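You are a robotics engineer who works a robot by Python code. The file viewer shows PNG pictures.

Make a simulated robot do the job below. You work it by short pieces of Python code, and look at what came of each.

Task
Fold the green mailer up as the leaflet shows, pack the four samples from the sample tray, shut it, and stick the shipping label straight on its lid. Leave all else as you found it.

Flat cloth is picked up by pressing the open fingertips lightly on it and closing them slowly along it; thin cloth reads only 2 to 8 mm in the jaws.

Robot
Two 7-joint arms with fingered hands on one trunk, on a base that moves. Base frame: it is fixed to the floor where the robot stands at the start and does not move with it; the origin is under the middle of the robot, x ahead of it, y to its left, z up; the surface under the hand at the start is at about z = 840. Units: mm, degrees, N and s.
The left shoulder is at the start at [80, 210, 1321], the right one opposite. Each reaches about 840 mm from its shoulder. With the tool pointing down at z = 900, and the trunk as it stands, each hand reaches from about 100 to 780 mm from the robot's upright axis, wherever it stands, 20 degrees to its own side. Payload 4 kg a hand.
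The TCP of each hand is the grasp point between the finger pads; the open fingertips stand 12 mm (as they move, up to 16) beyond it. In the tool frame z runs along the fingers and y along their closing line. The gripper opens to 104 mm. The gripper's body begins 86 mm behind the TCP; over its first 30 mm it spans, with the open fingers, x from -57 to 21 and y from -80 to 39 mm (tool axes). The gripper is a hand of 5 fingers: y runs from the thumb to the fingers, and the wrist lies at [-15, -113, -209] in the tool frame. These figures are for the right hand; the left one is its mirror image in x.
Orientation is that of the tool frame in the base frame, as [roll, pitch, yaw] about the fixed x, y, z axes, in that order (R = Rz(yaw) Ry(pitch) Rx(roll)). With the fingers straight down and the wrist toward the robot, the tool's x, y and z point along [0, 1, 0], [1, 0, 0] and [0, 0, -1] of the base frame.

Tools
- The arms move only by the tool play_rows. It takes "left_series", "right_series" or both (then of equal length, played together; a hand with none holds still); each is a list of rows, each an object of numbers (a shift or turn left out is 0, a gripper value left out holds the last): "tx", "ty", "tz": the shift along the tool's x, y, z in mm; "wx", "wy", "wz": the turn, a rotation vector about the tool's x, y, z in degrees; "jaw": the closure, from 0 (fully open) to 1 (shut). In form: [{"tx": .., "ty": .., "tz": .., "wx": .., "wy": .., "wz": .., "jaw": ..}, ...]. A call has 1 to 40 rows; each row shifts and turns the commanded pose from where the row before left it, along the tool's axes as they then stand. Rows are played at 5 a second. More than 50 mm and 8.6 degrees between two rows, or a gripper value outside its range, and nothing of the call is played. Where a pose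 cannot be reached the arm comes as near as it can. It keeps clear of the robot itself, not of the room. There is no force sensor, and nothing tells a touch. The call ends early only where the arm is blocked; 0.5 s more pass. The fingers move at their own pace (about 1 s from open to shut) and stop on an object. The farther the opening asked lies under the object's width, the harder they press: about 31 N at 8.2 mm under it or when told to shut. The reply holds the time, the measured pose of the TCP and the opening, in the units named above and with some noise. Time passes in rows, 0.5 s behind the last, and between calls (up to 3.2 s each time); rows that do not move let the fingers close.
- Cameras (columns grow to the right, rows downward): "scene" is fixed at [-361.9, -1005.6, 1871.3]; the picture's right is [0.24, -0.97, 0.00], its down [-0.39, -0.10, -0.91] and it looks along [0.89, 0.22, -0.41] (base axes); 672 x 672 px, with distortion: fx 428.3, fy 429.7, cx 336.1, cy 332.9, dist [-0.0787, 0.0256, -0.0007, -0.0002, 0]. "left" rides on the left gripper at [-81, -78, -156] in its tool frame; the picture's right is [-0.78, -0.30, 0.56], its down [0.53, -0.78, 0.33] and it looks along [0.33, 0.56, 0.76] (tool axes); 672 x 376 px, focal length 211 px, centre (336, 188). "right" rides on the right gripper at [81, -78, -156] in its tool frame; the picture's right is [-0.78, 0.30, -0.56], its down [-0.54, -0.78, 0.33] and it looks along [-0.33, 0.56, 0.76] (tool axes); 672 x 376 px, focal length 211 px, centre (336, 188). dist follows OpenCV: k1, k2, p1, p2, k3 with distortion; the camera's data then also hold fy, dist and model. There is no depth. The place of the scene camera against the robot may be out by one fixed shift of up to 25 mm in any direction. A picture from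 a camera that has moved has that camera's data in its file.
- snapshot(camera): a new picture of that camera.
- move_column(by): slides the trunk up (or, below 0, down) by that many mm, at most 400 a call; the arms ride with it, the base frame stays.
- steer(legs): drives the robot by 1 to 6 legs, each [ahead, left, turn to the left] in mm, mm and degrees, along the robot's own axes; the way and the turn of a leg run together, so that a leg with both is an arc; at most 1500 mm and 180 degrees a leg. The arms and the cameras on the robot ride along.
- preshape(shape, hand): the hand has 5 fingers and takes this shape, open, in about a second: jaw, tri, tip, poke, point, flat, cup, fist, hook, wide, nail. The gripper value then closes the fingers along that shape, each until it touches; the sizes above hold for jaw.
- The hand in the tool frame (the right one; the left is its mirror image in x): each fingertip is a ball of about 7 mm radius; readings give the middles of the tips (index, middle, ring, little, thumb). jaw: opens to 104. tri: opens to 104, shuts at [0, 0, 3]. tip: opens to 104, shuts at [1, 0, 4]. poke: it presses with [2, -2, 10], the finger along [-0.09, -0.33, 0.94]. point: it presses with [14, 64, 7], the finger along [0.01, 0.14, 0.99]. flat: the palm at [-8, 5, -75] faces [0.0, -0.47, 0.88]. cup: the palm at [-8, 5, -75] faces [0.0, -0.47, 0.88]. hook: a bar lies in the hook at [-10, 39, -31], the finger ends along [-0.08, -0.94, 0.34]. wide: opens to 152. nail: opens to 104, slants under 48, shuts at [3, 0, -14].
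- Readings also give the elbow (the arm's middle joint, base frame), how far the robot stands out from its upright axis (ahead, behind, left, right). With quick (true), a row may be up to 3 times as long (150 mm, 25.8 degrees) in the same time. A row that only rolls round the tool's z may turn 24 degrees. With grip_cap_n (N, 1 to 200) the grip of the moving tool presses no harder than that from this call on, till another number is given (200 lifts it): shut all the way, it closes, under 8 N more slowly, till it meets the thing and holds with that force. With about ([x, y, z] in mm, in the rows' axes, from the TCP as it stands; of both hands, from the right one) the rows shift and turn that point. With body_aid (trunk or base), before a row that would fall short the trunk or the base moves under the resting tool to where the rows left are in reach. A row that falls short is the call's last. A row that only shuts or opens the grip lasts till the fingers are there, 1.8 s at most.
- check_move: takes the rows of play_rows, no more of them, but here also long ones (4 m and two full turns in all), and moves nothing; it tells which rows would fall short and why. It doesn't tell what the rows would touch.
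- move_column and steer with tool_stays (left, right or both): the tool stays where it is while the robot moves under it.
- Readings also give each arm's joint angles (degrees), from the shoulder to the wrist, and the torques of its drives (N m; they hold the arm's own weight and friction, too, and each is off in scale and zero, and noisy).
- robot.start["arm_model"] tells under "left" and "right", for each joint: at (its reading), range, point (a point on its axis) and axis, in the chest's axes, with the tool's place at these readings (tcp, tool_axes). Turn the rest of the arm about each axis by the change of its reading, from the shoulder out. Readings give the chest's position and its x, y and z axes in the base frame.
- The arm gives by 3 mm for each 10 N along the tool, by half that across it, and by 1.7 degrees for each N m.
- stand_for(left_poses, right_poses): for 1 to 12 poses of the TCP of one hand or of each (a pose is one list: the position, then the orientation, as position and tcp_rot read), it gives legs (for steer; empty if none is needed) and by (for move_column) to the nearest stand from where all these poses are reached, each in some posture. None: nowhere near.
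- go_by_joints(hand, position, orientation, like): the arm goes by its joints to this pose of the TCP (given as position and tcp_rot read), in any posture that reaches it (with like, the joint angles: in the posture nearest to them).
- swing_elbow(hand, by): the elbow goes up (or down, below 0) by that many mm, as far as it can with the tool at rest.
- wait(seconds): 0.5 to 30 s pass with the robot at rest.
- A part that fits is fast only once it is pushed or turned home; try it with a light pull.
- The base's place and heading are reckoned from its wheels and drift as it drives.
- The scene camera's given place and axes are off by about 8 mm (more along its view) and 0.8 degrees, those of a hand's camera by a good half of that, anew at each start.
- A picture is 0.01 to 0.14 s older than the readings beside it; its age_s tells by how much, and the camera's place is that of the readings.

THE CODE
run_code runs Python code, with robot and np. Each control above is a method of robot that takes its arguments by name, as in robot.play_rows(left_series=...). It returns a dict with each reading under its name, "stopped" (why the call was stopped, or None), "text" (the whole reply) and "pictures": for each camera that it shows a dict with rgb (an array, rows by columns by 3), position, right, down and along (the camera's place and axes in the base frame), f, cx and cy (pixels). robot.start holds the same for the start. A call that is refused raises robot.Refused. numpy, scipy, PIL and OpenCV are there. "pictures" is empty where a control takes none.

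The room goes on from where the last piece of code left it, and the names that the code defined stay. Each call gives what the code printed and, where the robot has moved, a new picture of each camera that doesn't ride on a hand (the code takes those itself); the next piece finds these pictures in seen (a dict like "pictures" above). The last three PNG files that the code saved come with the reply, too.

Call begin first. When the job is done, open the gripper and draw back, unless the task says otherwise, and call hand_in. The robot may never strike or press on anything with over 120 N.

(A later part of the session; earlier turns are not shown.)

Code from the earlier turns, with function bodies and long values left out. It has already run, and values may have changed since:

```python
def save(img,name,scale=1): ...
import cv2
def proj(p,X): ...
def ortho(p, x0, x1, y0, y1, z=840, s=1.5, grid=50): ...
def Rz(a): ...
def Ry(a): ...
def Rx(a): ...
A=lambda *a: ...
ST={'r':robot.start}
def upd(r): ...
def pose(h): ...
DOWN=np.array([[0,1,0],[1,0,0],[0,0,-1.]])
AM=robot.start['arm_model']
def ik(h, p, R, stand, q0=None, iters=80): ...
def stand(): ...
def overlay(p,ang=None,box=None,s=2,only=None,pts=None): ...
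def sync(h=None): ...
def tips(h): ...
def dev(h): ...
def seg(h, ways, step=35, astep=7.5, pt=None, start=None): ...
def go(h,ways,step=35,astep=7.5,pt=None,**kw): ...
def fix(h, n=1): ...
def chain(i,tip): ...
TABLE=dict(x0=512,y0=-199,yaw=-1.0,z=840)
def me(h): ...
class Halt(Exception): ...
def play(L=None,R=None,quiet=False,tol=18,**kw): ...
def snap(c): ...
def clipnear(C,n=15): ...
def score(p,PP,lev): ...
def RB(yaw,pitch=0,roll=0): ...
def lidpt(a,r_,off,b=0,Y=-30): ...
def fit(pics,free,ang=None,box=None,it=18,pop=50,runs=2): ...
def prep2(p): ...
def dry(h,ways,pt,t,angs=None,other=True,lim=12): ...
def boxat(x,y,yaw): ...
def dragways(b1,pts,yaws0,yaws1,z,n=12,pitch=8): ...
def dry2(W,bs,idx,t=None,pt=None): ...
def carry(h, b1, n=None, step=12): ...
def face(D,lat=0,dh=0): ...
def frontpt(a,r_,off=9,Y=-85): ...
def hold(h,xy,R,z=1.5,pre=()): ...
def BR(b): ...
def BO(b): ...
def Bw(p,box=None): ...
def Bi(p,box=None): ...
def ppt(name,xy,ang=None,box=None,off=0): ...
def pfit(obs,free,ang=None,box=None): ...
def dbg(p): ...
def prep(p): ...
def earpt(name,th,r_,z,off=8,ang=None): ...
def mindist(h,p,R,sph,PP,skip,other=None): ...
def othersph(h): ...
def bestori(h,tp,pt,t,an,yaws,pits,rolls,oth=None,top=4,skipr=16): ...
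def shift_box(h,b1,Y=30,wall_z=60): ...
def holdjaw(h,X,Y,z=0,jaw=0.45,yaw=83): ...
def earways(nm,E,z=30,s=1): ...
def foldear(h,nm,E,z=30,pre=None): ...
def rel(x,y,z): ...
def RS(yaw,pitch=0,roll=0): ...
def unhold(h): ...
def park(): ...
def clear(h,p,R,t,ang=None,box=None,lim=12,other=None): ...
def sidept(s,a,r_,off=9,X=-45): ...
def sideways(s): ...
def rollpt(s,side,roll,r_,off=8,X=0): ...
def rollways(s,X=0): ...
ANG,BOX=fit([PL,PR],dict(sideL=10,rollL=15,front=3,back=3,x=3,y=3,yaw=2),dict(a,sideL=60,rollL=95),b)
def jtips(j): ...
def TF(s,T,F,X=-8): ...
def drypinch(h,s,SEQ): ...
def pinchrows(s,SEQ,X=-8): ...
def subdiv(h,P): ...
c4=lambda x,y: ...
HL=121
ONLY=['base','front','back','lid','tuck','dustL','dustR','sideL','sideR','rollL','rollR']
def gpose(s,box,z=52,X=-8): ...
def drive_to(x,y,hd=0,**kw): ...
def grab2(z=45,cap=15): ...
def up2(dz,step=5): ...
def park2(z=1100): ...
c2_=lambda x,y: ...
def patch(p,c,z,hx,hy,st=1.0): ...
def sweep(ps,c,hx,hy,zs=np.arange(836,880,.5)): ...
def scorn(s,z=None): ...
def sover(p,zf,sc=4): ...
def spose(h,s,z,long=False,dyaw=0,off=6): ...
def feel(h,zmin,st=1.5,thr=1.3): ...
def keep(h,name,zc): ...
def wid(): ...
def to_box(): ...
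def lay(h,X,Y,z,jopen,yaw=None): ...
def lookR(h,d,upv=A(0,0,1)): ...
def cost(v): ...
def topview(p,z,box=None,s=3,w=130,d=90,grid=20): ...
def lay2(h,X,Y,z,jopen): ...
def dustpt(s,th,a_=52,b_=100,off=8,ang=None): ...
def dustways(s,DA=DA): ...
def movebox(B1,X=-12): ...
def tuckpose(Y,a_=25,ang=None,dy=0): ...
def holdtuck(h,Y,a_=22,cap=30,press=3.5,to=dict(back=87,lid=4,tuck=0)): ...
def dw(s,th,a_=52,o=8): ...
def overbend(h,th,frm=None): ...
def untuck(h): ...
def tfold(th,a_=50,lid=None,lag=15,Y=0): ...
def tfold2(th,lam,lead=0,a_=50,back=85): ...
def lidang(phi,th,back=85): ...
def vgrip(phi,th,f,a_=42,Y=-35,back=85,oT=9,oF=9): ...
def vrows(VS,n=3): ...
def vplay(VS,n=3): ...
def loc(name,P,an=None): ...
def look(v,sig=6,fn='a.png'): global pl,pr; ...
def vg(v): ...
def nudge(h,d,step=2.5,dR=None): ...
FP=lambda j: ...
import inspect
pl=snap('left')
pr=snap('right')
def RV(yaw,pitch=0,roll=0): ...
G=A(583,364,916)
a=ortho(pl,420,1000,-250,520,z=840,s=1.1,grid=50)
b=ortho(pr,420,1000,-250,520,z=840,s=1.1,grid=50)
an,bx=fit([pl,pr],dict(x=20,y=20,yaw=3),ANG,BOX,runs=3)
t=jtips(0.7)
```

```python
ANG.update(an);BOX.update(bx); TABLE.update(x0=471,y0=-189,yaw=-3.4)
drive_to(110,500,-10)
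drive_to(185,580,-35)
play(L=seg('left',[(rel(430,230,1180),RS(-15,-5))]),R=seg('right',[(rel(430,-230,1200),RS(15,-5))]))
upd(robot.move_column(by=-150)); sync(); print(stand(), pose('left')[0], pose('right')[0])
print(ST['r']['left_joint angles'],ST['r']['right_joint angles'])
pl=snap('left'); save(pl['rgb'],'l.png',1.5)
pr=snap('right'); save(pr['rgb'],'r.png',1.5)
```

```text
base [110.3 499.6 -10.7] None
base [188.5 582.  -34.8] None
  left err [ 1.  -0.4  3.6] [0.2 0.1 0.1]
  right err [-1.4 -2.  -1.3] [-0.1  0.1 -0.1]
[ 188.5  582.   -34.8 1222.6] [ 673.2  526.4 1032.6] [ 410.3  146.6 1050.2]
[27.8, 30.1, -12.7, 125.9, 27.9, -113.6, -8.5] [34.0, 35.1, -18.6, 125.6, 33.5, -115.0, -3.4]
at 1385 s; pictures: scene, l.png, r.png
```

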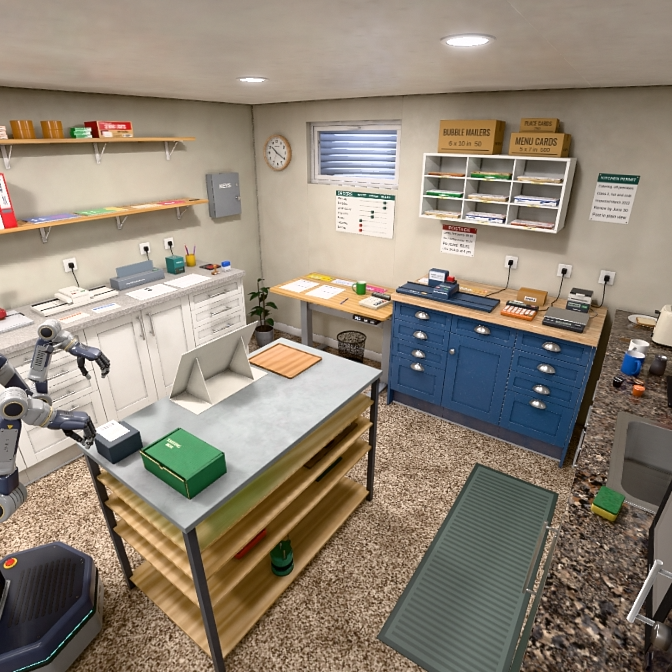

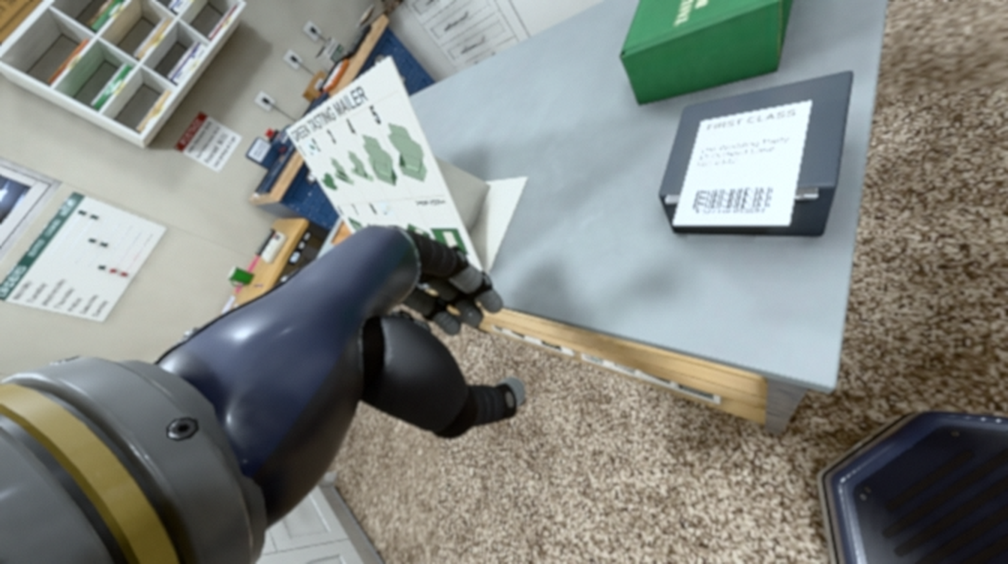

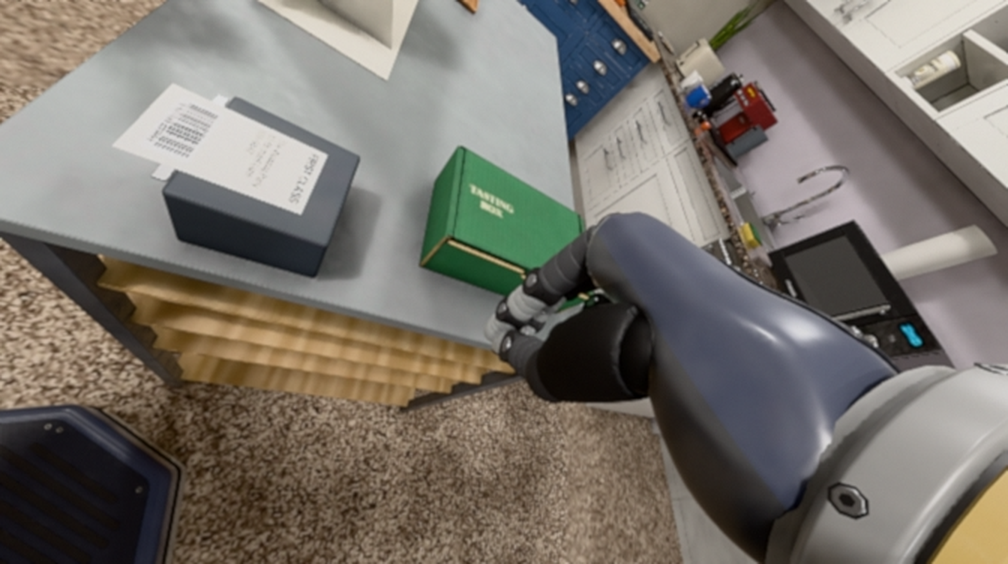

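```python
from scipy.optimize import least_squares
from scipy.ndimage import map_coordinates, gaussian_filter
# label frame: x from barcode end to top end, y to the left, z up
def labR(L): return Rz(L['yaw'])@Ry(L['pitch'])@Rx(L['roll'])
def labP(L,uv):
    uv=np.atleast_2d(uv); return A(L['x'],L['y'],L['z'])+np.c_[uv[:,0]*L['l']/2,uv[:,1]*L['w']/2,np.zeros(len(uv))]@labR(L).T
def labC(L): return labP(L,[(-1,-1),(-1,1),(1,1),(1,-1)])
EDG={'near':((-1,-1),(-1,1)),'left':((-1,1),(1,1)),'far':((1,1),(1,-1)),'right':((1,-1),(-1,-1))}
def edgepts(p,L,rng=6,edges=EDG,n=25,thr=6):
    g=gaussian_filter(p['rgb'].astype(float).min(2),0.6); out=[]
    c=proj(p,labP(L,(0,0)))[0][0]
    for k in edges:
        a,b=EDG[k]; S=np.linspace(0.06,0.94,n); UV=np.array(a)+S[:,None]*np.subtract(b,a)
        uv=proj(p,labP(L,UV))[0]; t=uv[-1]-uv[0]; t/=np.linalg.norm(t); nn=np.array([-t[1],t[0]])
        if nn@(uv.mean(0)-c)<0: nn=-nn
        for q in uv:
            if not(3<q[0]<g.shape[1]-4 and 3<q[1]<g.shape[0]-4): continue
            s=np.arange(-rng,rng+.01,0.25); P=q+s[:,None]*nn
            v=map_coordinates(g,[P[:,1],P[:,0]],order=3,mode='nearest'); d=-np.gradient(v,s); i=d.argmax()
            if d[i]>thr and 0<i<len(s)-1: out.append((k,P[i]))
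    return out
def labfit(pics,L,free,rngs=(8,5,3,2),edges=EDG,quiet=False):
    L=dict(L)
    for rng in rngs:
        E=[edgepts(p,L,rng,edges) for p in pics]
        def res(x):
            M=dict(L,**dict(zip(free,x))); r=[]
            for p,e in zip(pics,E):
                ln={k:proj(p,labP(M,EDG[k]))[0] for k in EDG}
                for k,q in e:
                    a,b=ln[k]; t=(b-a)/np.linalg.norm(b-a); r.append(t[0]*(q-a)[1]-t[1]*(q-a)[0])
            return np.array(r)
        s=least_squares(res,[L[k] for k in free],loss='cauchy',f_scale=0.5); L.update(zip(free,map(float,s.x)))
    if not quiet: print({k:round(v,1) for k,v in L.items()},'n',len(s.fun),'med',np.median(np.abs(s.fun)).round(2))
    return L
def labov(p,L,s=2,crop=True,m=50):
    im=cv2.resize(p['rgb'],None,fx=s,fy=s,interpolation=cv2.INTER_CUBIC); uv=(proj(p,labC(L))[0]+0.5)*s-0.5
    for q in uv: cv2.drawMarker(im,tuple(int(round(x)) for x in q),(255,0,0),cv2.MARKER_CROSS,9,1)
    if crop:
        c=uv.mean(0); W,H=800,640; x0=int(np.clip(c[0]-W/2,0,im.shape[1]-W)); y0=int(np.clip(c[1]-H/2,0,im.shape[0]-H)); im=im[y0:y0+H,x0:x0+W]
    return im
a=ortho(pl,480,680,200,440,z=916,s=3,grid=20); b=ortho(pr,480,680,200,440,z=916,s=3,grid=20)
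save(np.hstack([a,b]),'o.png',1)
LAB=dict(x=582,y=315,z=916,yaw=-92.5,pitch=0,roll=0,l=116,w=78)
for p in (pl,pr): labfit([p],LAB,['x','y','yaw','l','w'])
LAB=labfit([pl,pr],LAB,['x','y','z','yaw','l','w','pitch','roll'])
save(np.hstack([labov(pl,LAB,4),labov(pr,LAB,4)]),'a.png',1)
```

```text
{'x': 580.2, 'y': 319.9, 'z': 916, 'yaw': -93.4, 'pitch': 0, 'roll': 0, 'l': 116.0, 'w': 77.2} n 100 med 0.01
{'x': 580.3, 'y': 318.3, 'z': 916, 'yaw': -93.3, 'pitch': 0, 'roll': 0, 'l': 114.3, 'w': 77.3} n 96 med 0.02
{'x': 580.5, 'y': 318.9, 'z': 914.9, 'yaw': -93.4, 'pitch': -0.8, 'roll': 0.1, 'l': 115.3, 'w': 77.7} n 197 med 0.24
at 1385 s; pictures: o.png, a.png
```

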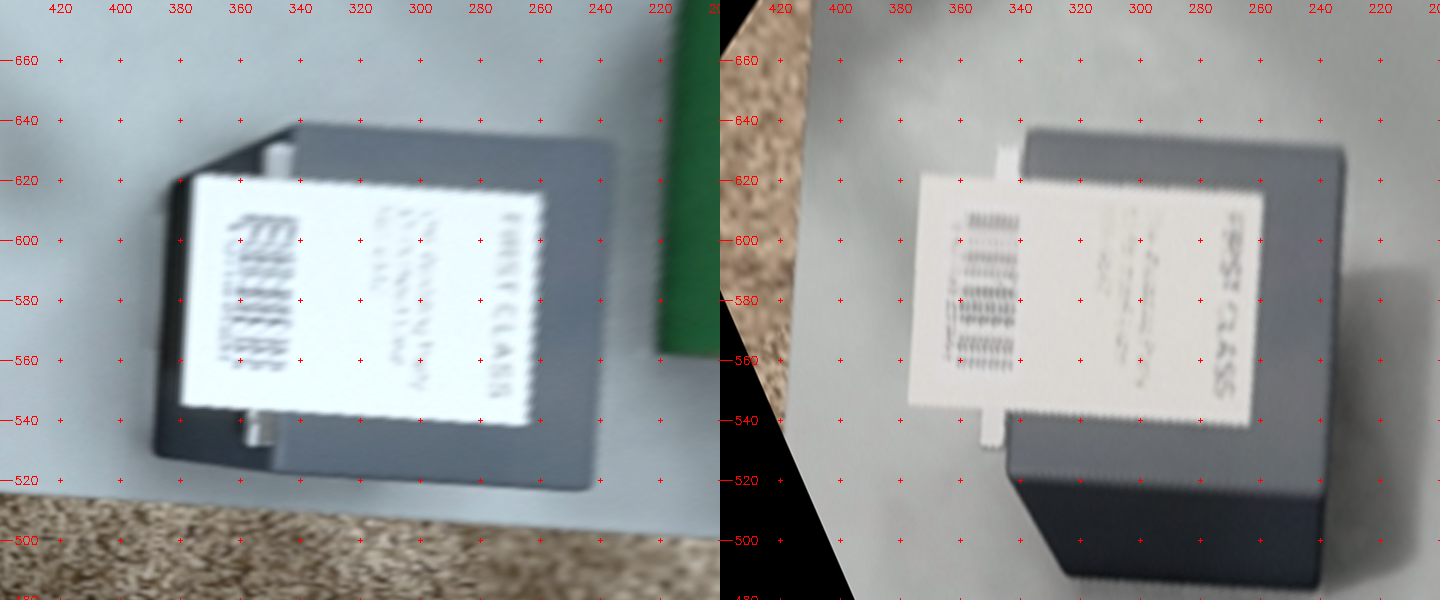

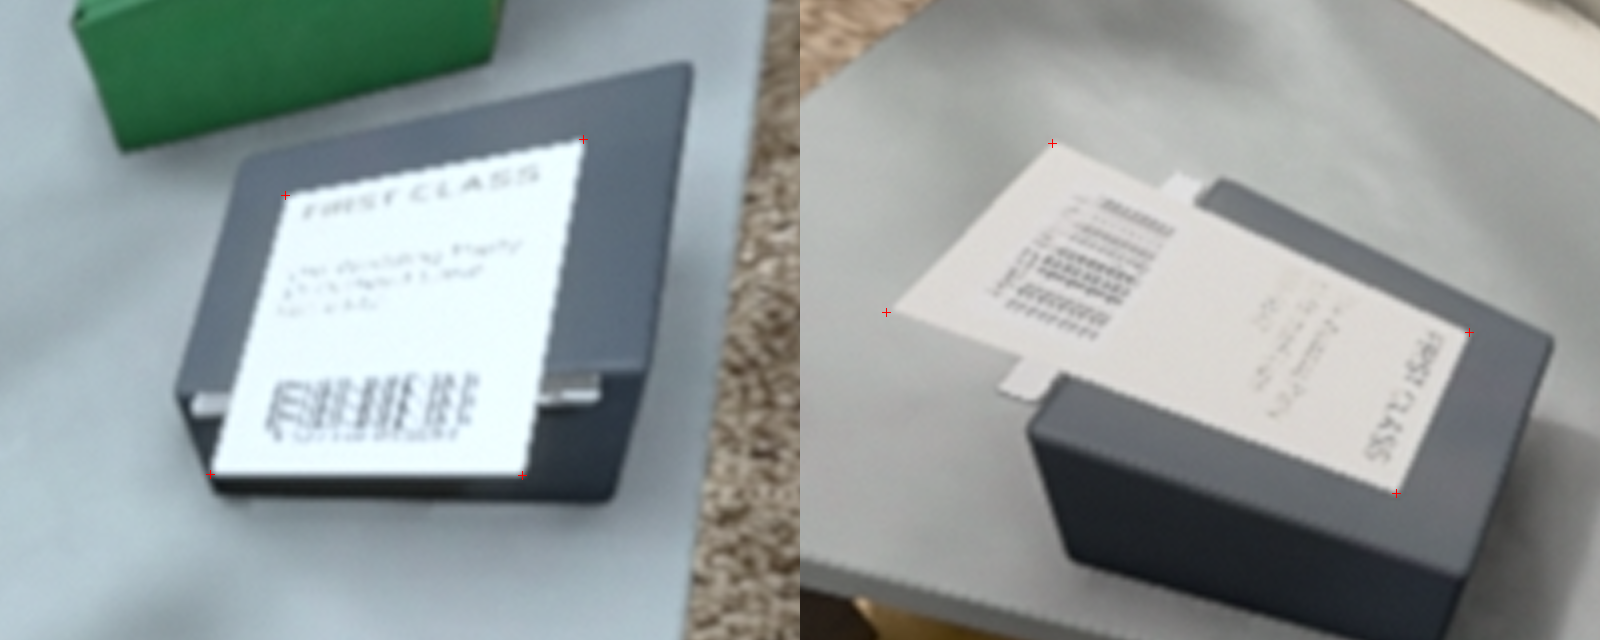

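```python
BLK=((25,428,0),(145,535,915))
print((labC(LAB)-A(TABLE['x0'],TABLE['y0'],0))@Rz(TABLE['yaw']))
E=labP(LAB,(-1,0))[0]; ex=labR(LAB)[:,0]; ex[2]=0; print(E)
RG=RV(LAB['yaw'],-78)
G=E+ex*8; G[2]=915
for b in (70,0): print(clear('left',G-ex*b,RG,jtips(0.7),lim=30))
go('left',[(A(640,520,1010),RV(-70,-40),0.65),(G-ex*90+A(0,0,40),RG),(G-ex*70+A(0,0,10),RG)])
print(ST['r']['left_joint angles'],ST['r']['left_elbow'],stand())
pl=snap('left'); save(pl['rgb'],'l.png',1.5)
pr=snap('right'); save(pr['rgb'],'r.png',1.5)
```

```text
[[ 40.4 571.1 914.1]
 [118.  571.1 914.2]
 [118.  455.9 915.7]
 [ 40.3 455.9 915.7]]
[583.9 376.4 914.1]
{}
{'BLOCK': ('middle2', 14)}
  left err [ 0.8 -0.8 -0.1] [-0.3  0.1 -0.3]
[34.3, -4.8, -9.0, 77.9, 115.2, -91.9, -107.8] [564.5, 549.7, 923.8] [ 188.5  582.   -34.8 1222.6]
at 1389 s; pictures: scene, l.png, r.png
```

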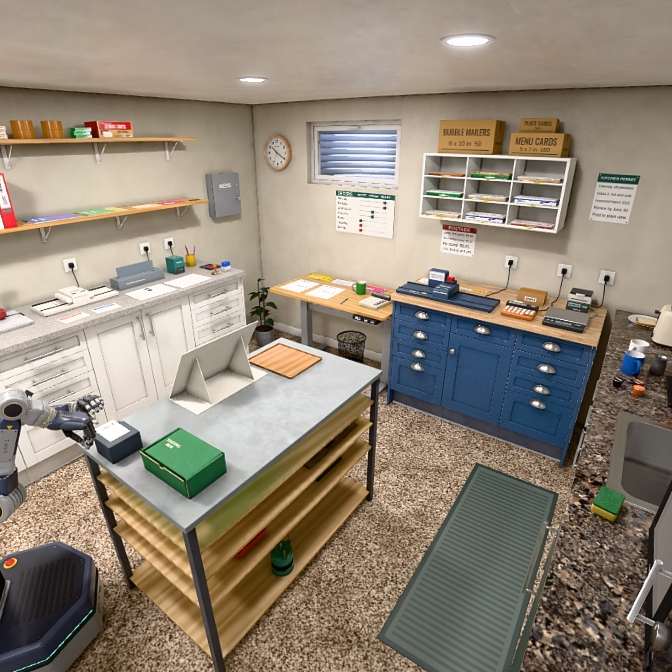

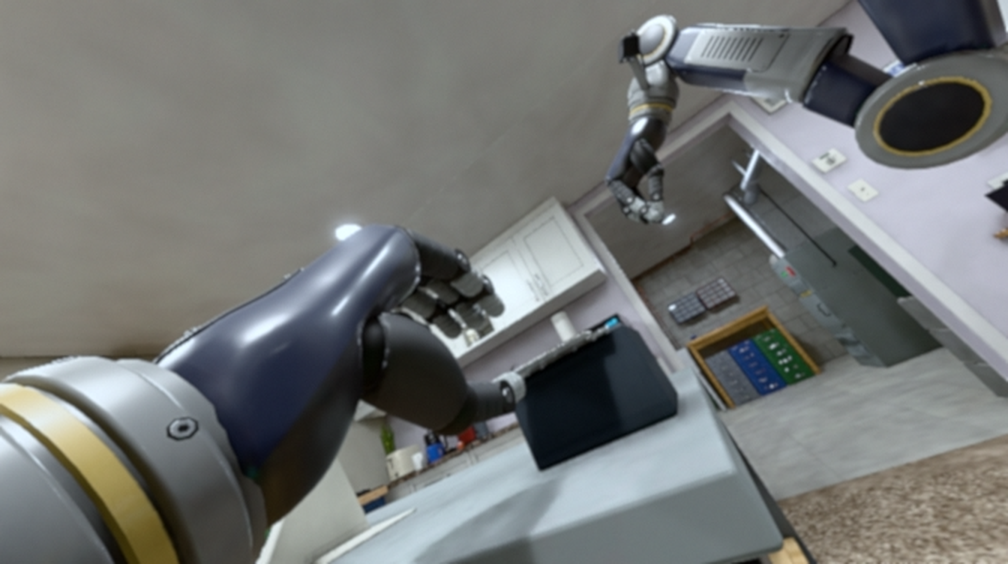

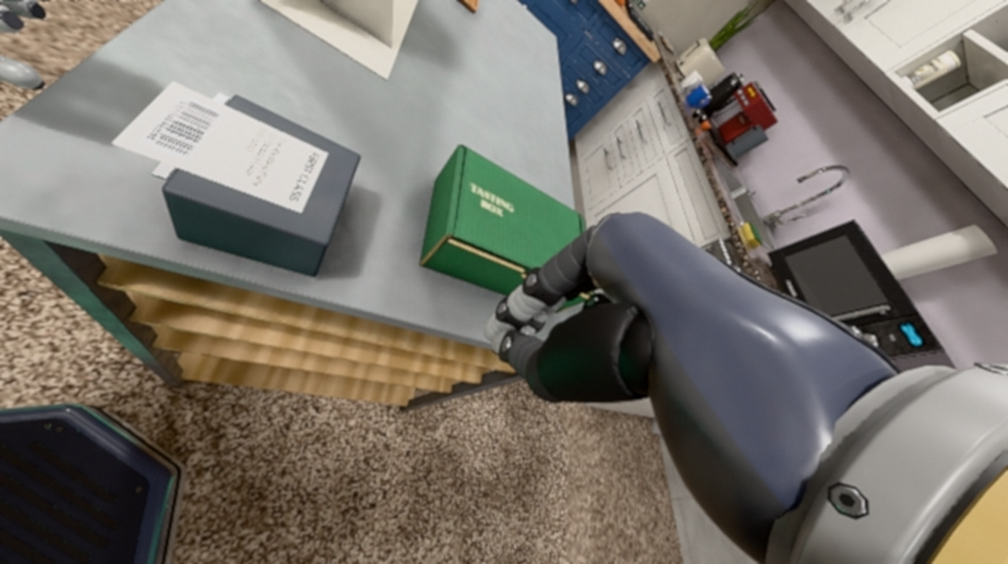

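```python
go('right',[(A(400,255,960),RV(0,-15))])
go('left',[(G-ex*35+A(0,0,0),RG)])
pl=snap('left'); pr=snap('right'); print(pr['position'],pl['position'])
labfit([pr],LAB,['x','y','yaw','l','w'])
save(np.hstack([labov(pl,LAB,4),labov(pr,LAB,3)]),'a.png',1); save(pr['rgb'],'r.png',1.5)
print(tips('left').round(1))
```

```text
right err [-1.8 -0.7 -1.1] [-0.  -0.3 -0.2]
  left err [ 0.7 -0.1 -0.2] [-0.3  0.1 -0.4]
[ 290.6  331.3 1081.2] [512.1 573.7 868.6]
{'x': 583.8, 'y': 317.4, 'z': 914.9, 'yaw': -93.9, 'pitch': -0.8, 'roll': 0.1, 'l': 116.0, 'w': 79.8} n 99 med 0.01
[[579.9 395.1 938.5]
 [597.2 393.9 939.7]
 [613.9 394.4 939.3]
 [628.4 406.1 944.4]
 [586.6 406.2 888.3]]
at 1391 s; pictures: scene, a.png, r.png
```

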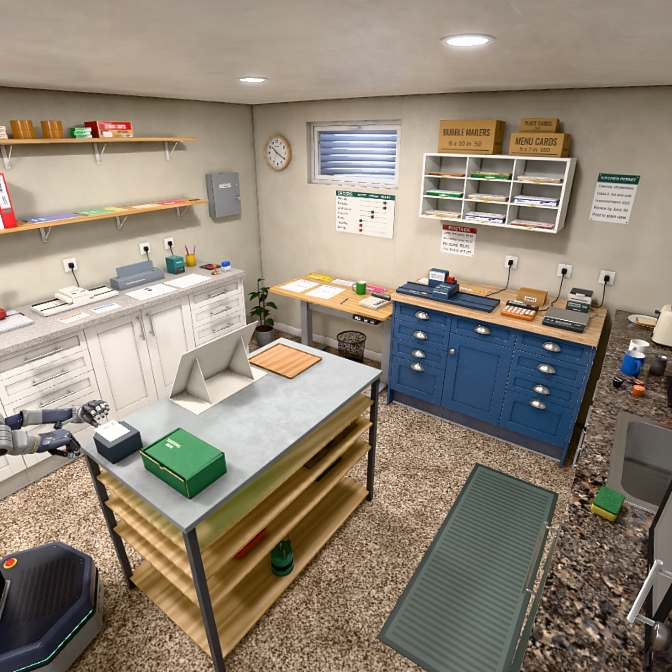

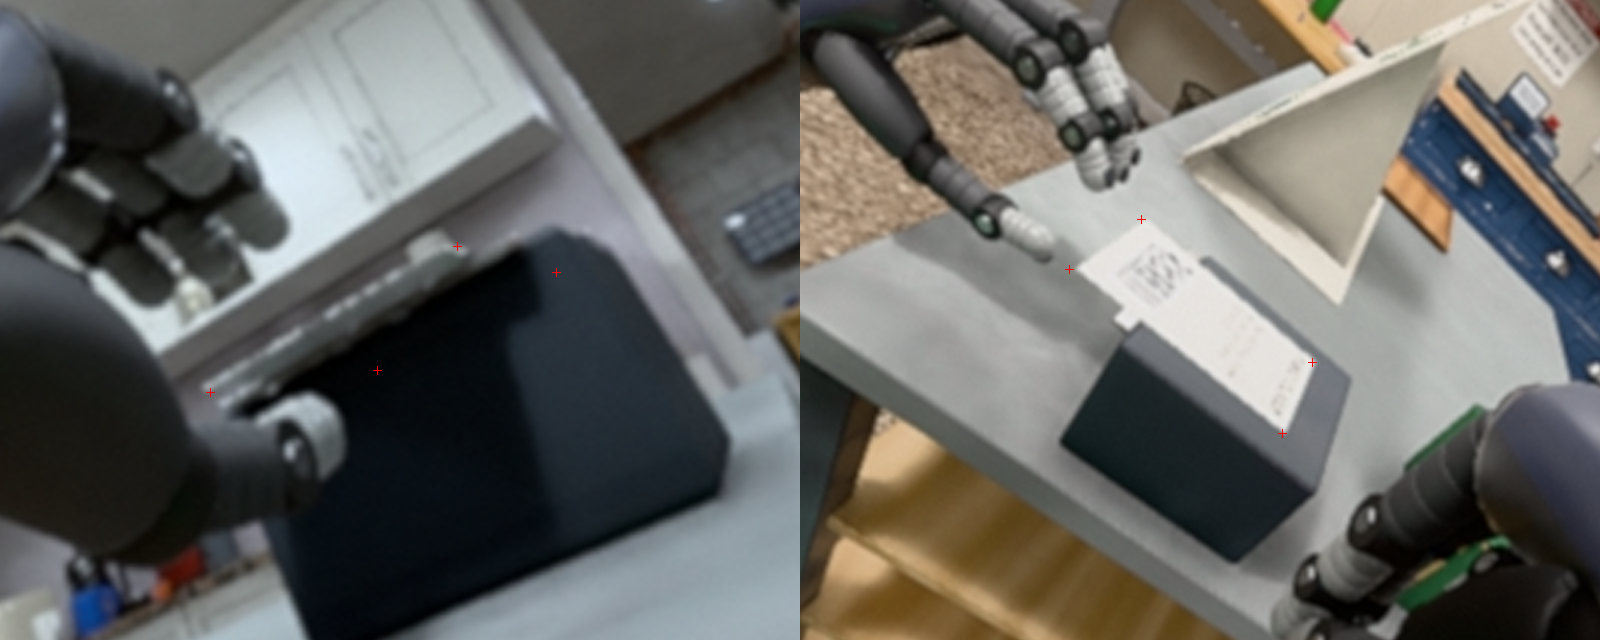

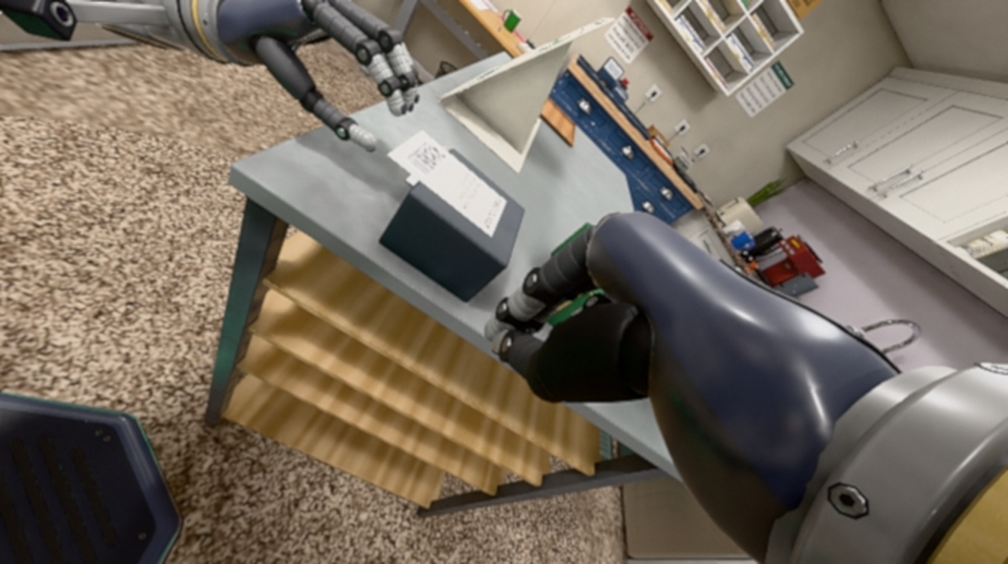

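```python
G=E+ex*10; G[2]=915.3
go('left',[(G,RG)],step=12)
go('left',[(G,RG,0.85)]); fix('left')
pl=snap('left'); pr=snap('right')
save(np.hstack([labov(pl,LAB,4),labov(pr,LAB,4)]),'a.png',1)
print(tips('left').round(1), wid())
```

```text
left err [ 1.  -1.4 -1.3] [-0.2  0.1 -0.3]
  left err [ 0.9 -1.2 -1.3] [-0.3  0.1 -0.2]
  left fixed (array([0.6, 0.3, 1.4]), array([-0. , -0.2,  0.2]))
[[577.6 360.4 930.4]
 [594.5 358.9 930.5]
 [612.  360.6 932. ]
 [626.7 372.4 936.4]
 [583.5 367.4 900.7]] (15.2, 0.0)
at 1395 s; pictures: scene, a.png
```

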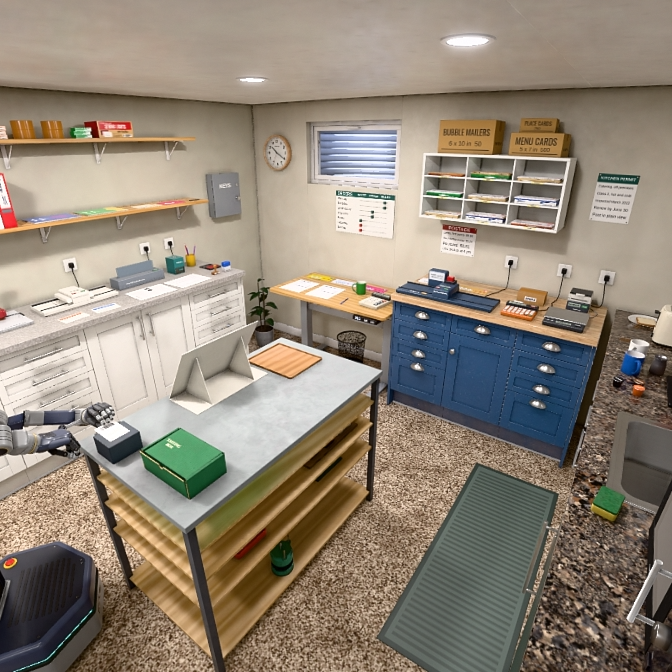

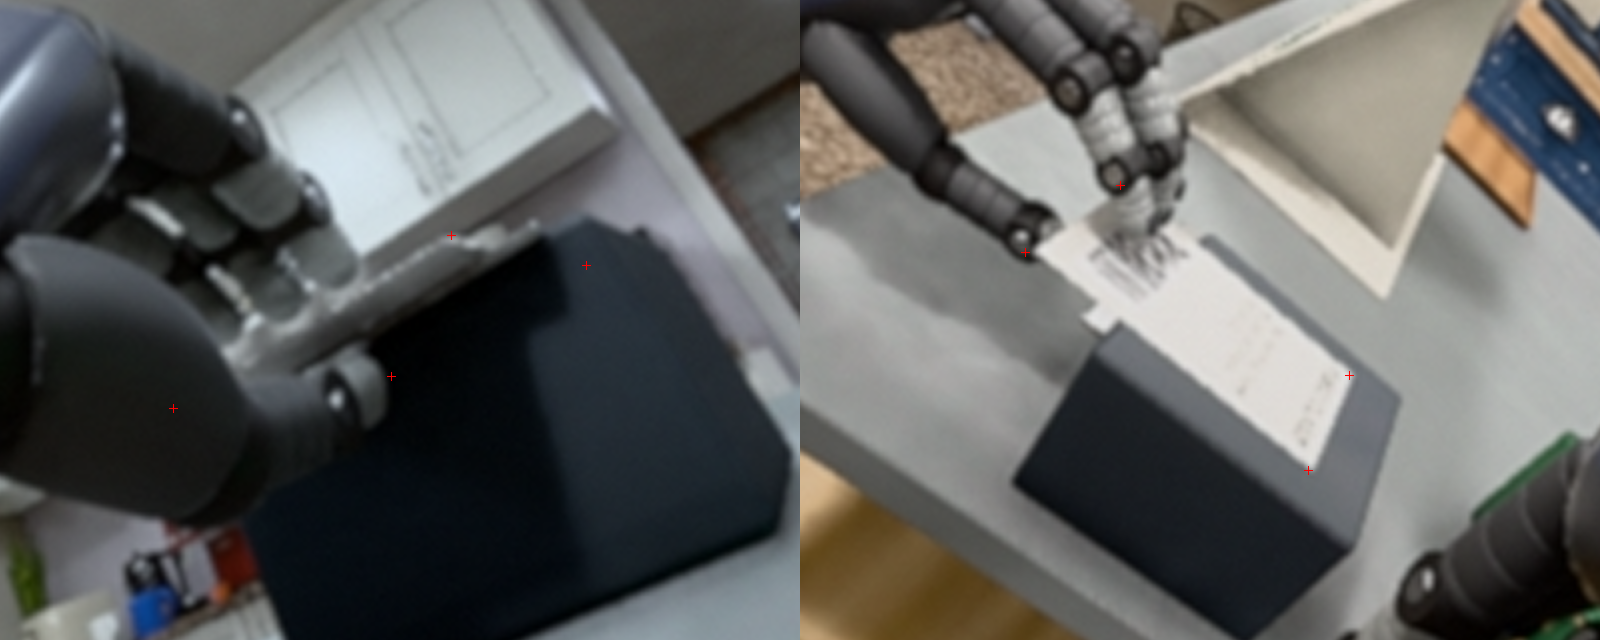

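```python
go('left',[(None,None,0.92)],grip_cap_n=7)
print(tips('left').round(1), wid())
go('left',[(None,None,1.0)],grip_cap_n=7)
upd(robot.wait(seconds=1))
pl=snap('left'); pr=snap('right')
save(np.hstack([labov(pl,LAB,4),labov(pr,LAB,4)]),'a.png',1)
print(tips('left').round(1), wid(), ST['r']['left_fingertips'], dev('left'))
```

```text
left err [0.7 0.3 1.4] [-0.  -0.1  0.1]
[[577.6 360.9 927.3]
 [595.3 360.4 926.3]
 [611.4 361.7 928.2]
 [626.5 373.1 932.2]
 [584.  366.  905.1]] (9.0, 0.0)
  left err [-0.8  1.5  1.4] [-0.2 -0.2  0. ]
[[577.8 364.2 921.4]
 [593.  363.4 922. ]
 [610.9 364.9 920.8]
 [625.  376.6 922.4]
 [582.5 366.1 909.5]] (0.0, 0.0) [[-4.7, 5.3, 3.1], [10.6, 5.8, 2.9], [28.3, 4.0, 0.7], [41.8, 3.0, -11.8], [-0.1, -6.8, 3.5]] (array([-0.6,  1.6,  1.6]), array([-0.1, -0.2,  0.1]))
at 1399 s; pictures: scene, a.png
```

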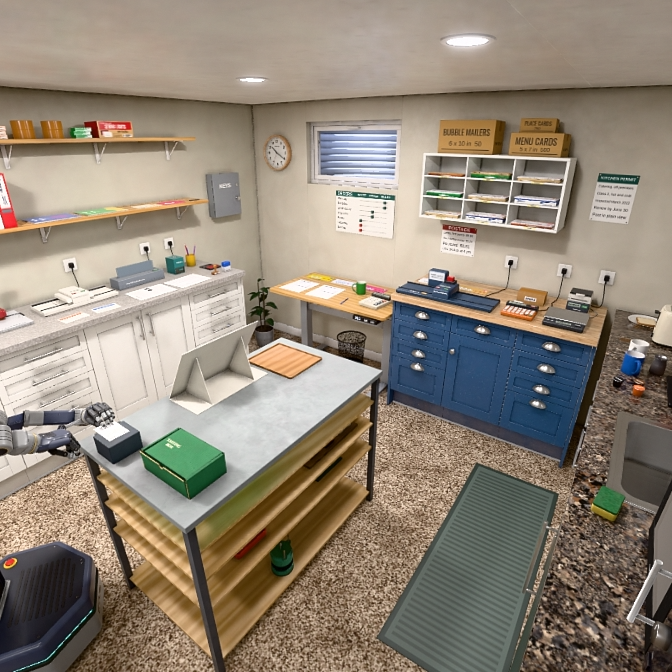

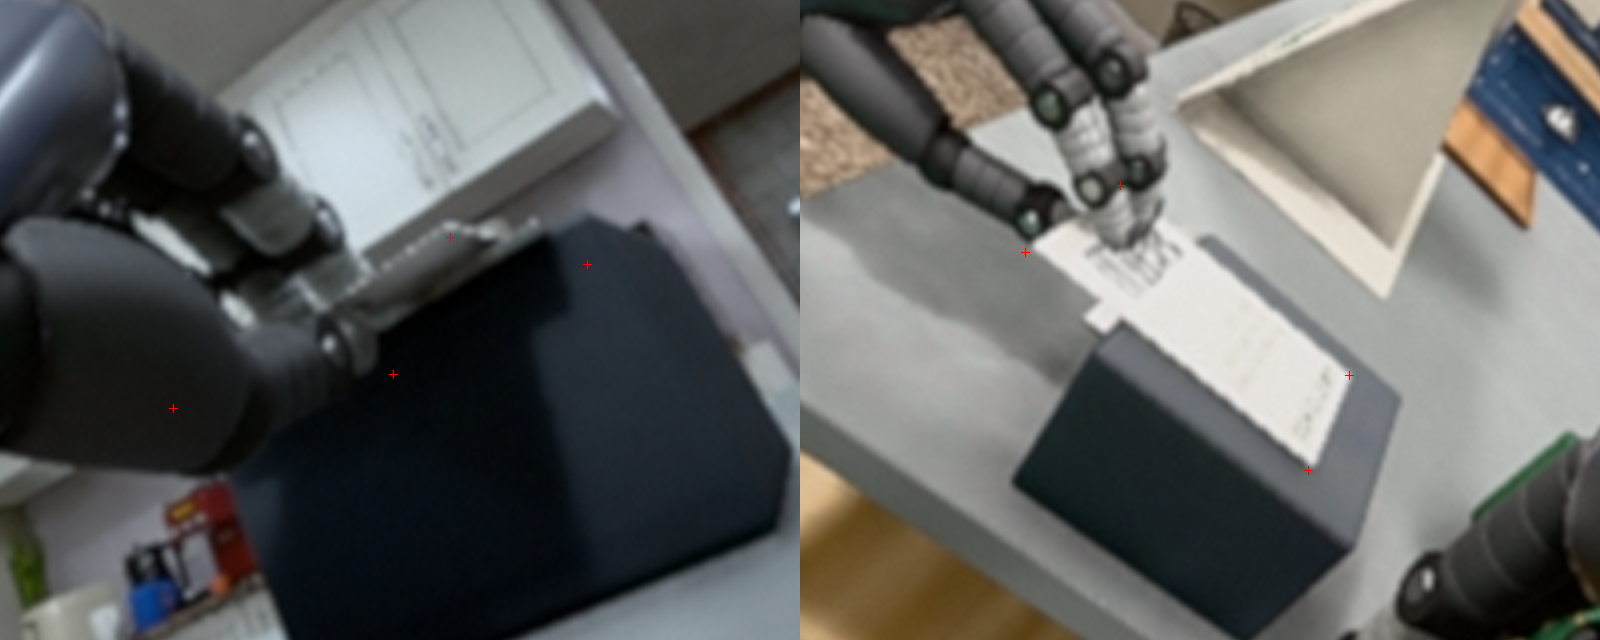

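```python
go('left',[(G+A(0,0,12)-ex*1,RG)],step=3)
pl=snap('left'); pr=snap('right')
save(np.hstack([labov(pl,LAB,4),labov(pr,LAB,4)]),'a.png',1)
print(tips('left').round(1), wid(), ST['r']['left_fingertips'], dev('left'))
```

```text
left err [-1.5  1.5  2.3] [-0.  -0.2  0.1]
[[575.9 364.3 933.6]
 [592.2 363.9 933.7]
 [609.7 366.  934.5]
 [624.3 377.4 935.1]
 [582.  368.3 923.8]] (0.0, 0.0) [[-5.7, 5.0, 4.0], [10.6, 4.9, 3.5], [27.9, 5.0, 0.3], [41.8, 3.0, -11.8], [0.1, -5.5, 1.8]] (array([-1.5,  1.5,  2.3]), array([-0. , -0.2,  0.1]))
at 1400 s; pictures: scene, a.png
```

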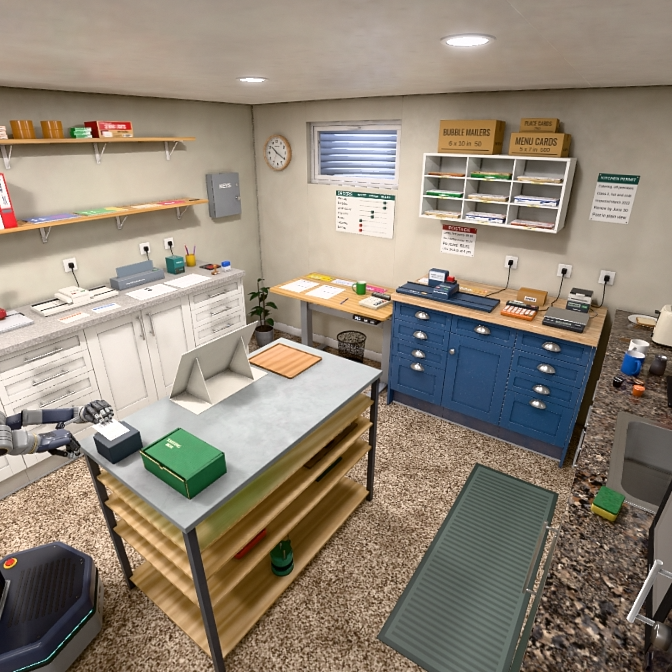

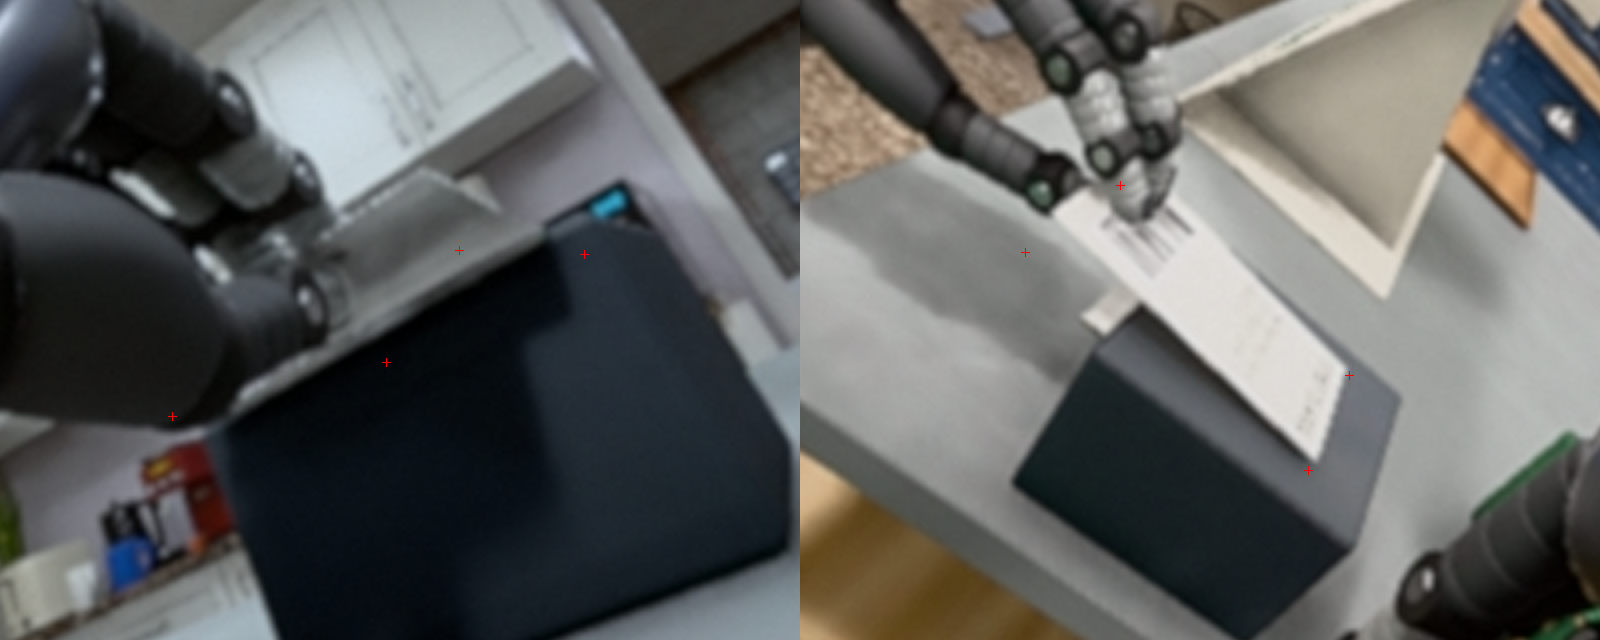

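```python
go('left',[(G+A(0,0,32)-ex*2,RG)],step=4)
pl=snap('left'); pr=snap('right')
a=np.hstack([labov(pl,LAB,4),labov(pr,LAB,4)])
print(ST['r']['left_fingertips'], dev('left'))
go('left',[(G+A(0,0,55)-ex*2,RG)],step=4)
pl=snap('left'); pr=snap('right')
save(np.vstack([a,np.hstack([labov(pl,LAB,4),labov(pr,LAB,4)])]),'a.png',1)
print(tips('left').round(1), wid(), ST['r']['left_fingertips'], dev('left'))
```

```text
left err [-0.6  0.9  0.5] [-0.  -0.1  0.2]
[[-5.2, 6.5, 3.4], [10.6, 4.9, 3.5], [27.9, 5.0, 0.3], [41.8, 3.0, -11.8], [0.1, -5.5, 1.8]] (array([-0.6,  0.9,  0.5]), array([-0. , -0.1,  0.2]))
  left err [-1.6  0.8  1.7] [-0.1 -0.2  0. ]
[[576.3 364.9 977.6]
 [592.1 364.2 976.1]
 [609.6 366.3 976.9]
 [624.2 377.7 977.5]
 [581.9 368.6 966.2]] (0.0, 0.0) [[-5.2, 6.5, 3.4], [10.6, 4.9, 3.5], [27.9, 5.0, 0.3], [41.8, 3.0, -11.8], [0.1, -5.5, 1.8]] (array([-1.6,  0.8,  1.7]), array([-0.1, -0.2,  0. ]))
at 1404 s; pictures: scene, a.png
```

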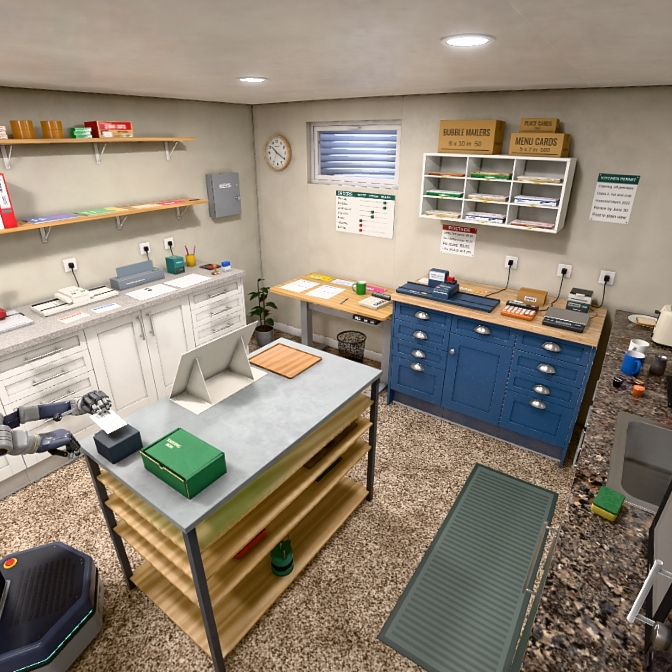

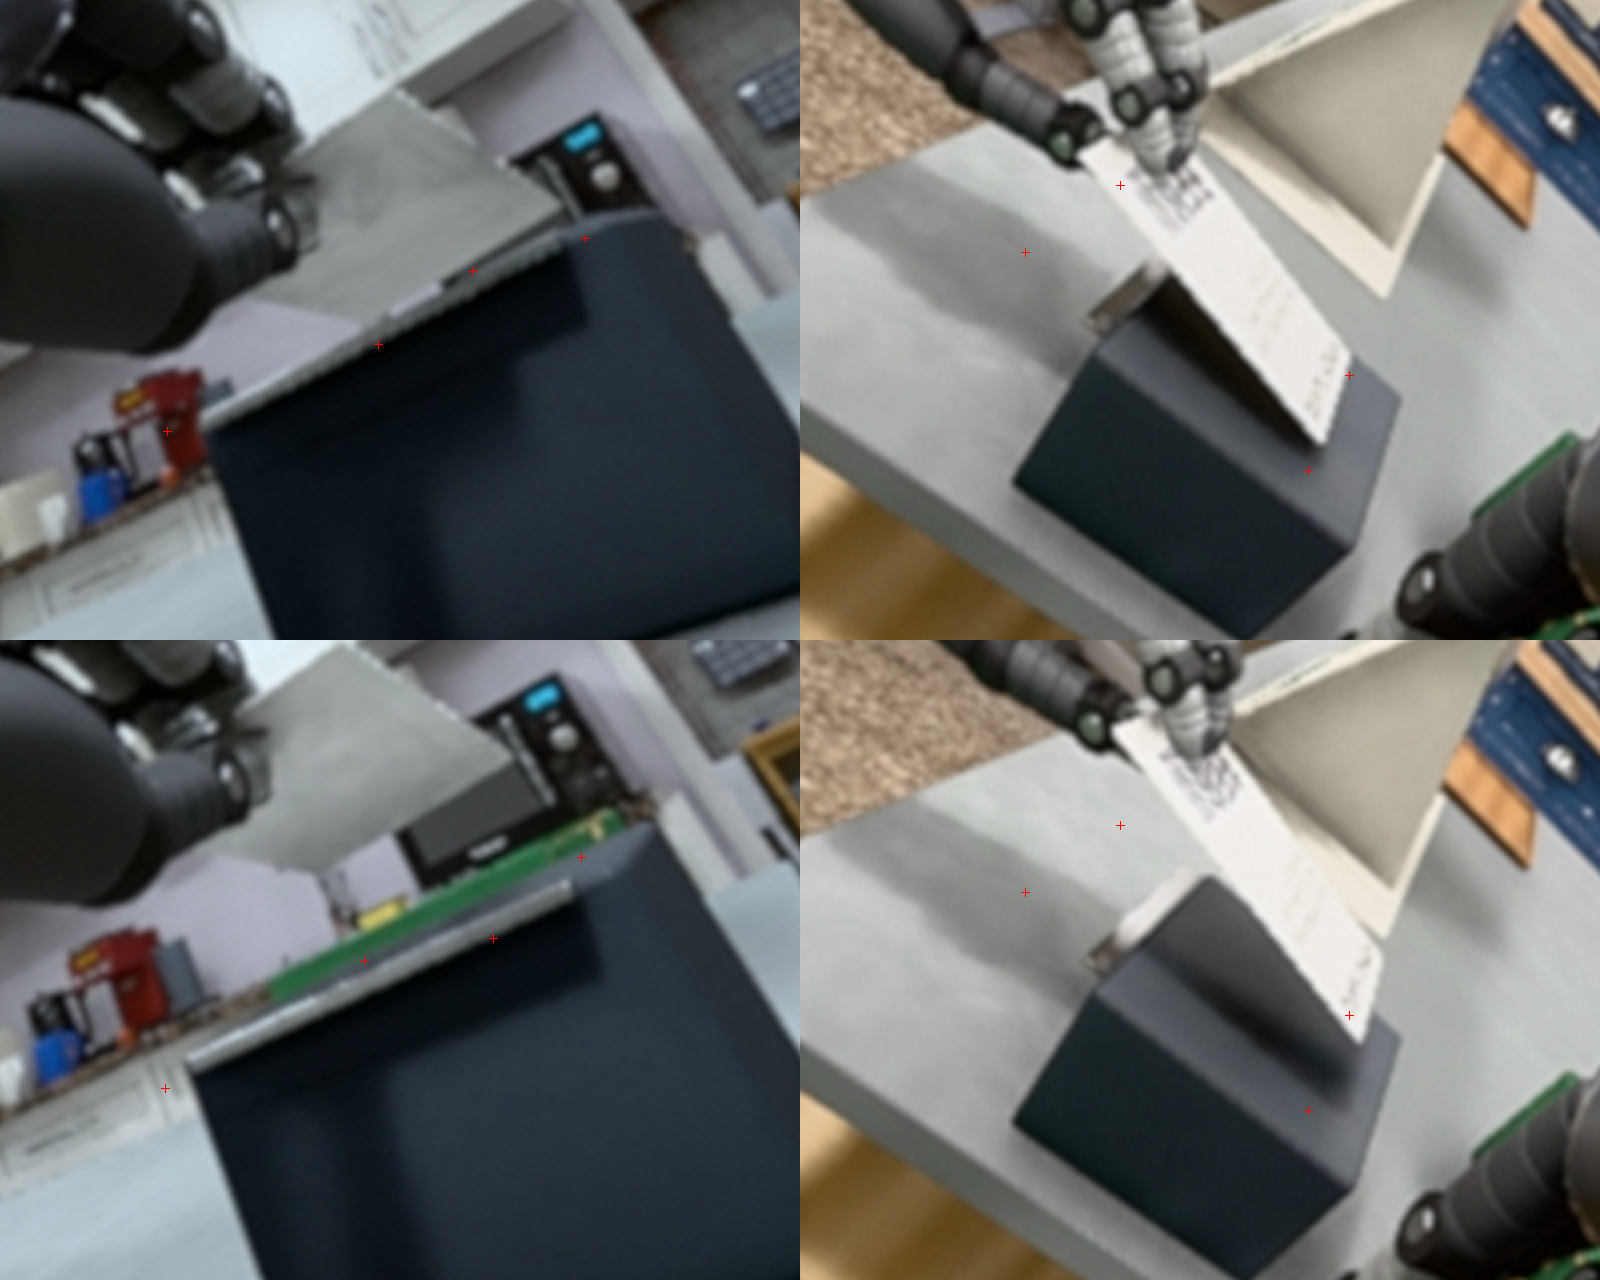

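```python
go('left',[(G+A(0,0,95),RG)],step=8)
go('right',[(A(400,240,1080),RV(0,-15))])
pl=snap('left'); pr=snap('right')
from scipy.spatial.transform import Rotation as Rot
def lab_from(c,Rl,l=115.3,w=77.5):
    y,pi_,r=Rot.from_matrix(Rl).as_euler('ZYX',degrees=True); return dict(x=c[0],y=c[1],z=c[2],yaw=y,pitch=pi_,roll=r,l=l,w=w)
def lab_in_hand(H=None):
    H=H or HL; p,R=pose('left'); return lab_from(p+R@H[0],R@H[1])
def hand_rel(L):
    p,R=pose('left'); return (R.T@(A(L['x'],L['y'],L['z'])-p),R.T@labR(L))
HL=(A(0,-1,48),np.array([[0,1,0],[0,0,1],[1,0,0.]]))
L0=lab_in_hand(); print(L0)
save(np.hstack([labov(pl,L0,4),labov(pr,L0,4)]),'a.png',1); save(pr['rgb'],'r.png',1.5)
```

```text
left err [-1.1  1.7  0.9] [-0.  -0.1  0. ]
  right err [-3.2 -3.  -2.2] [ 0.2 -0.1 -0.1]
{'x': np.float64(578.9721356741028), 'y': np.float64(321.63839037891756), 'z': np.float64(1000.9421079298589), 'yaw': np.float64(-93.27874435559947), 'pitch': np.float64(11.999981450946109), 'roll': np.float64(0.10223405479642586), 'l': 115.3, 'w': 77.5}
at 1407 s; pictures: scene, a.png, r.png
```

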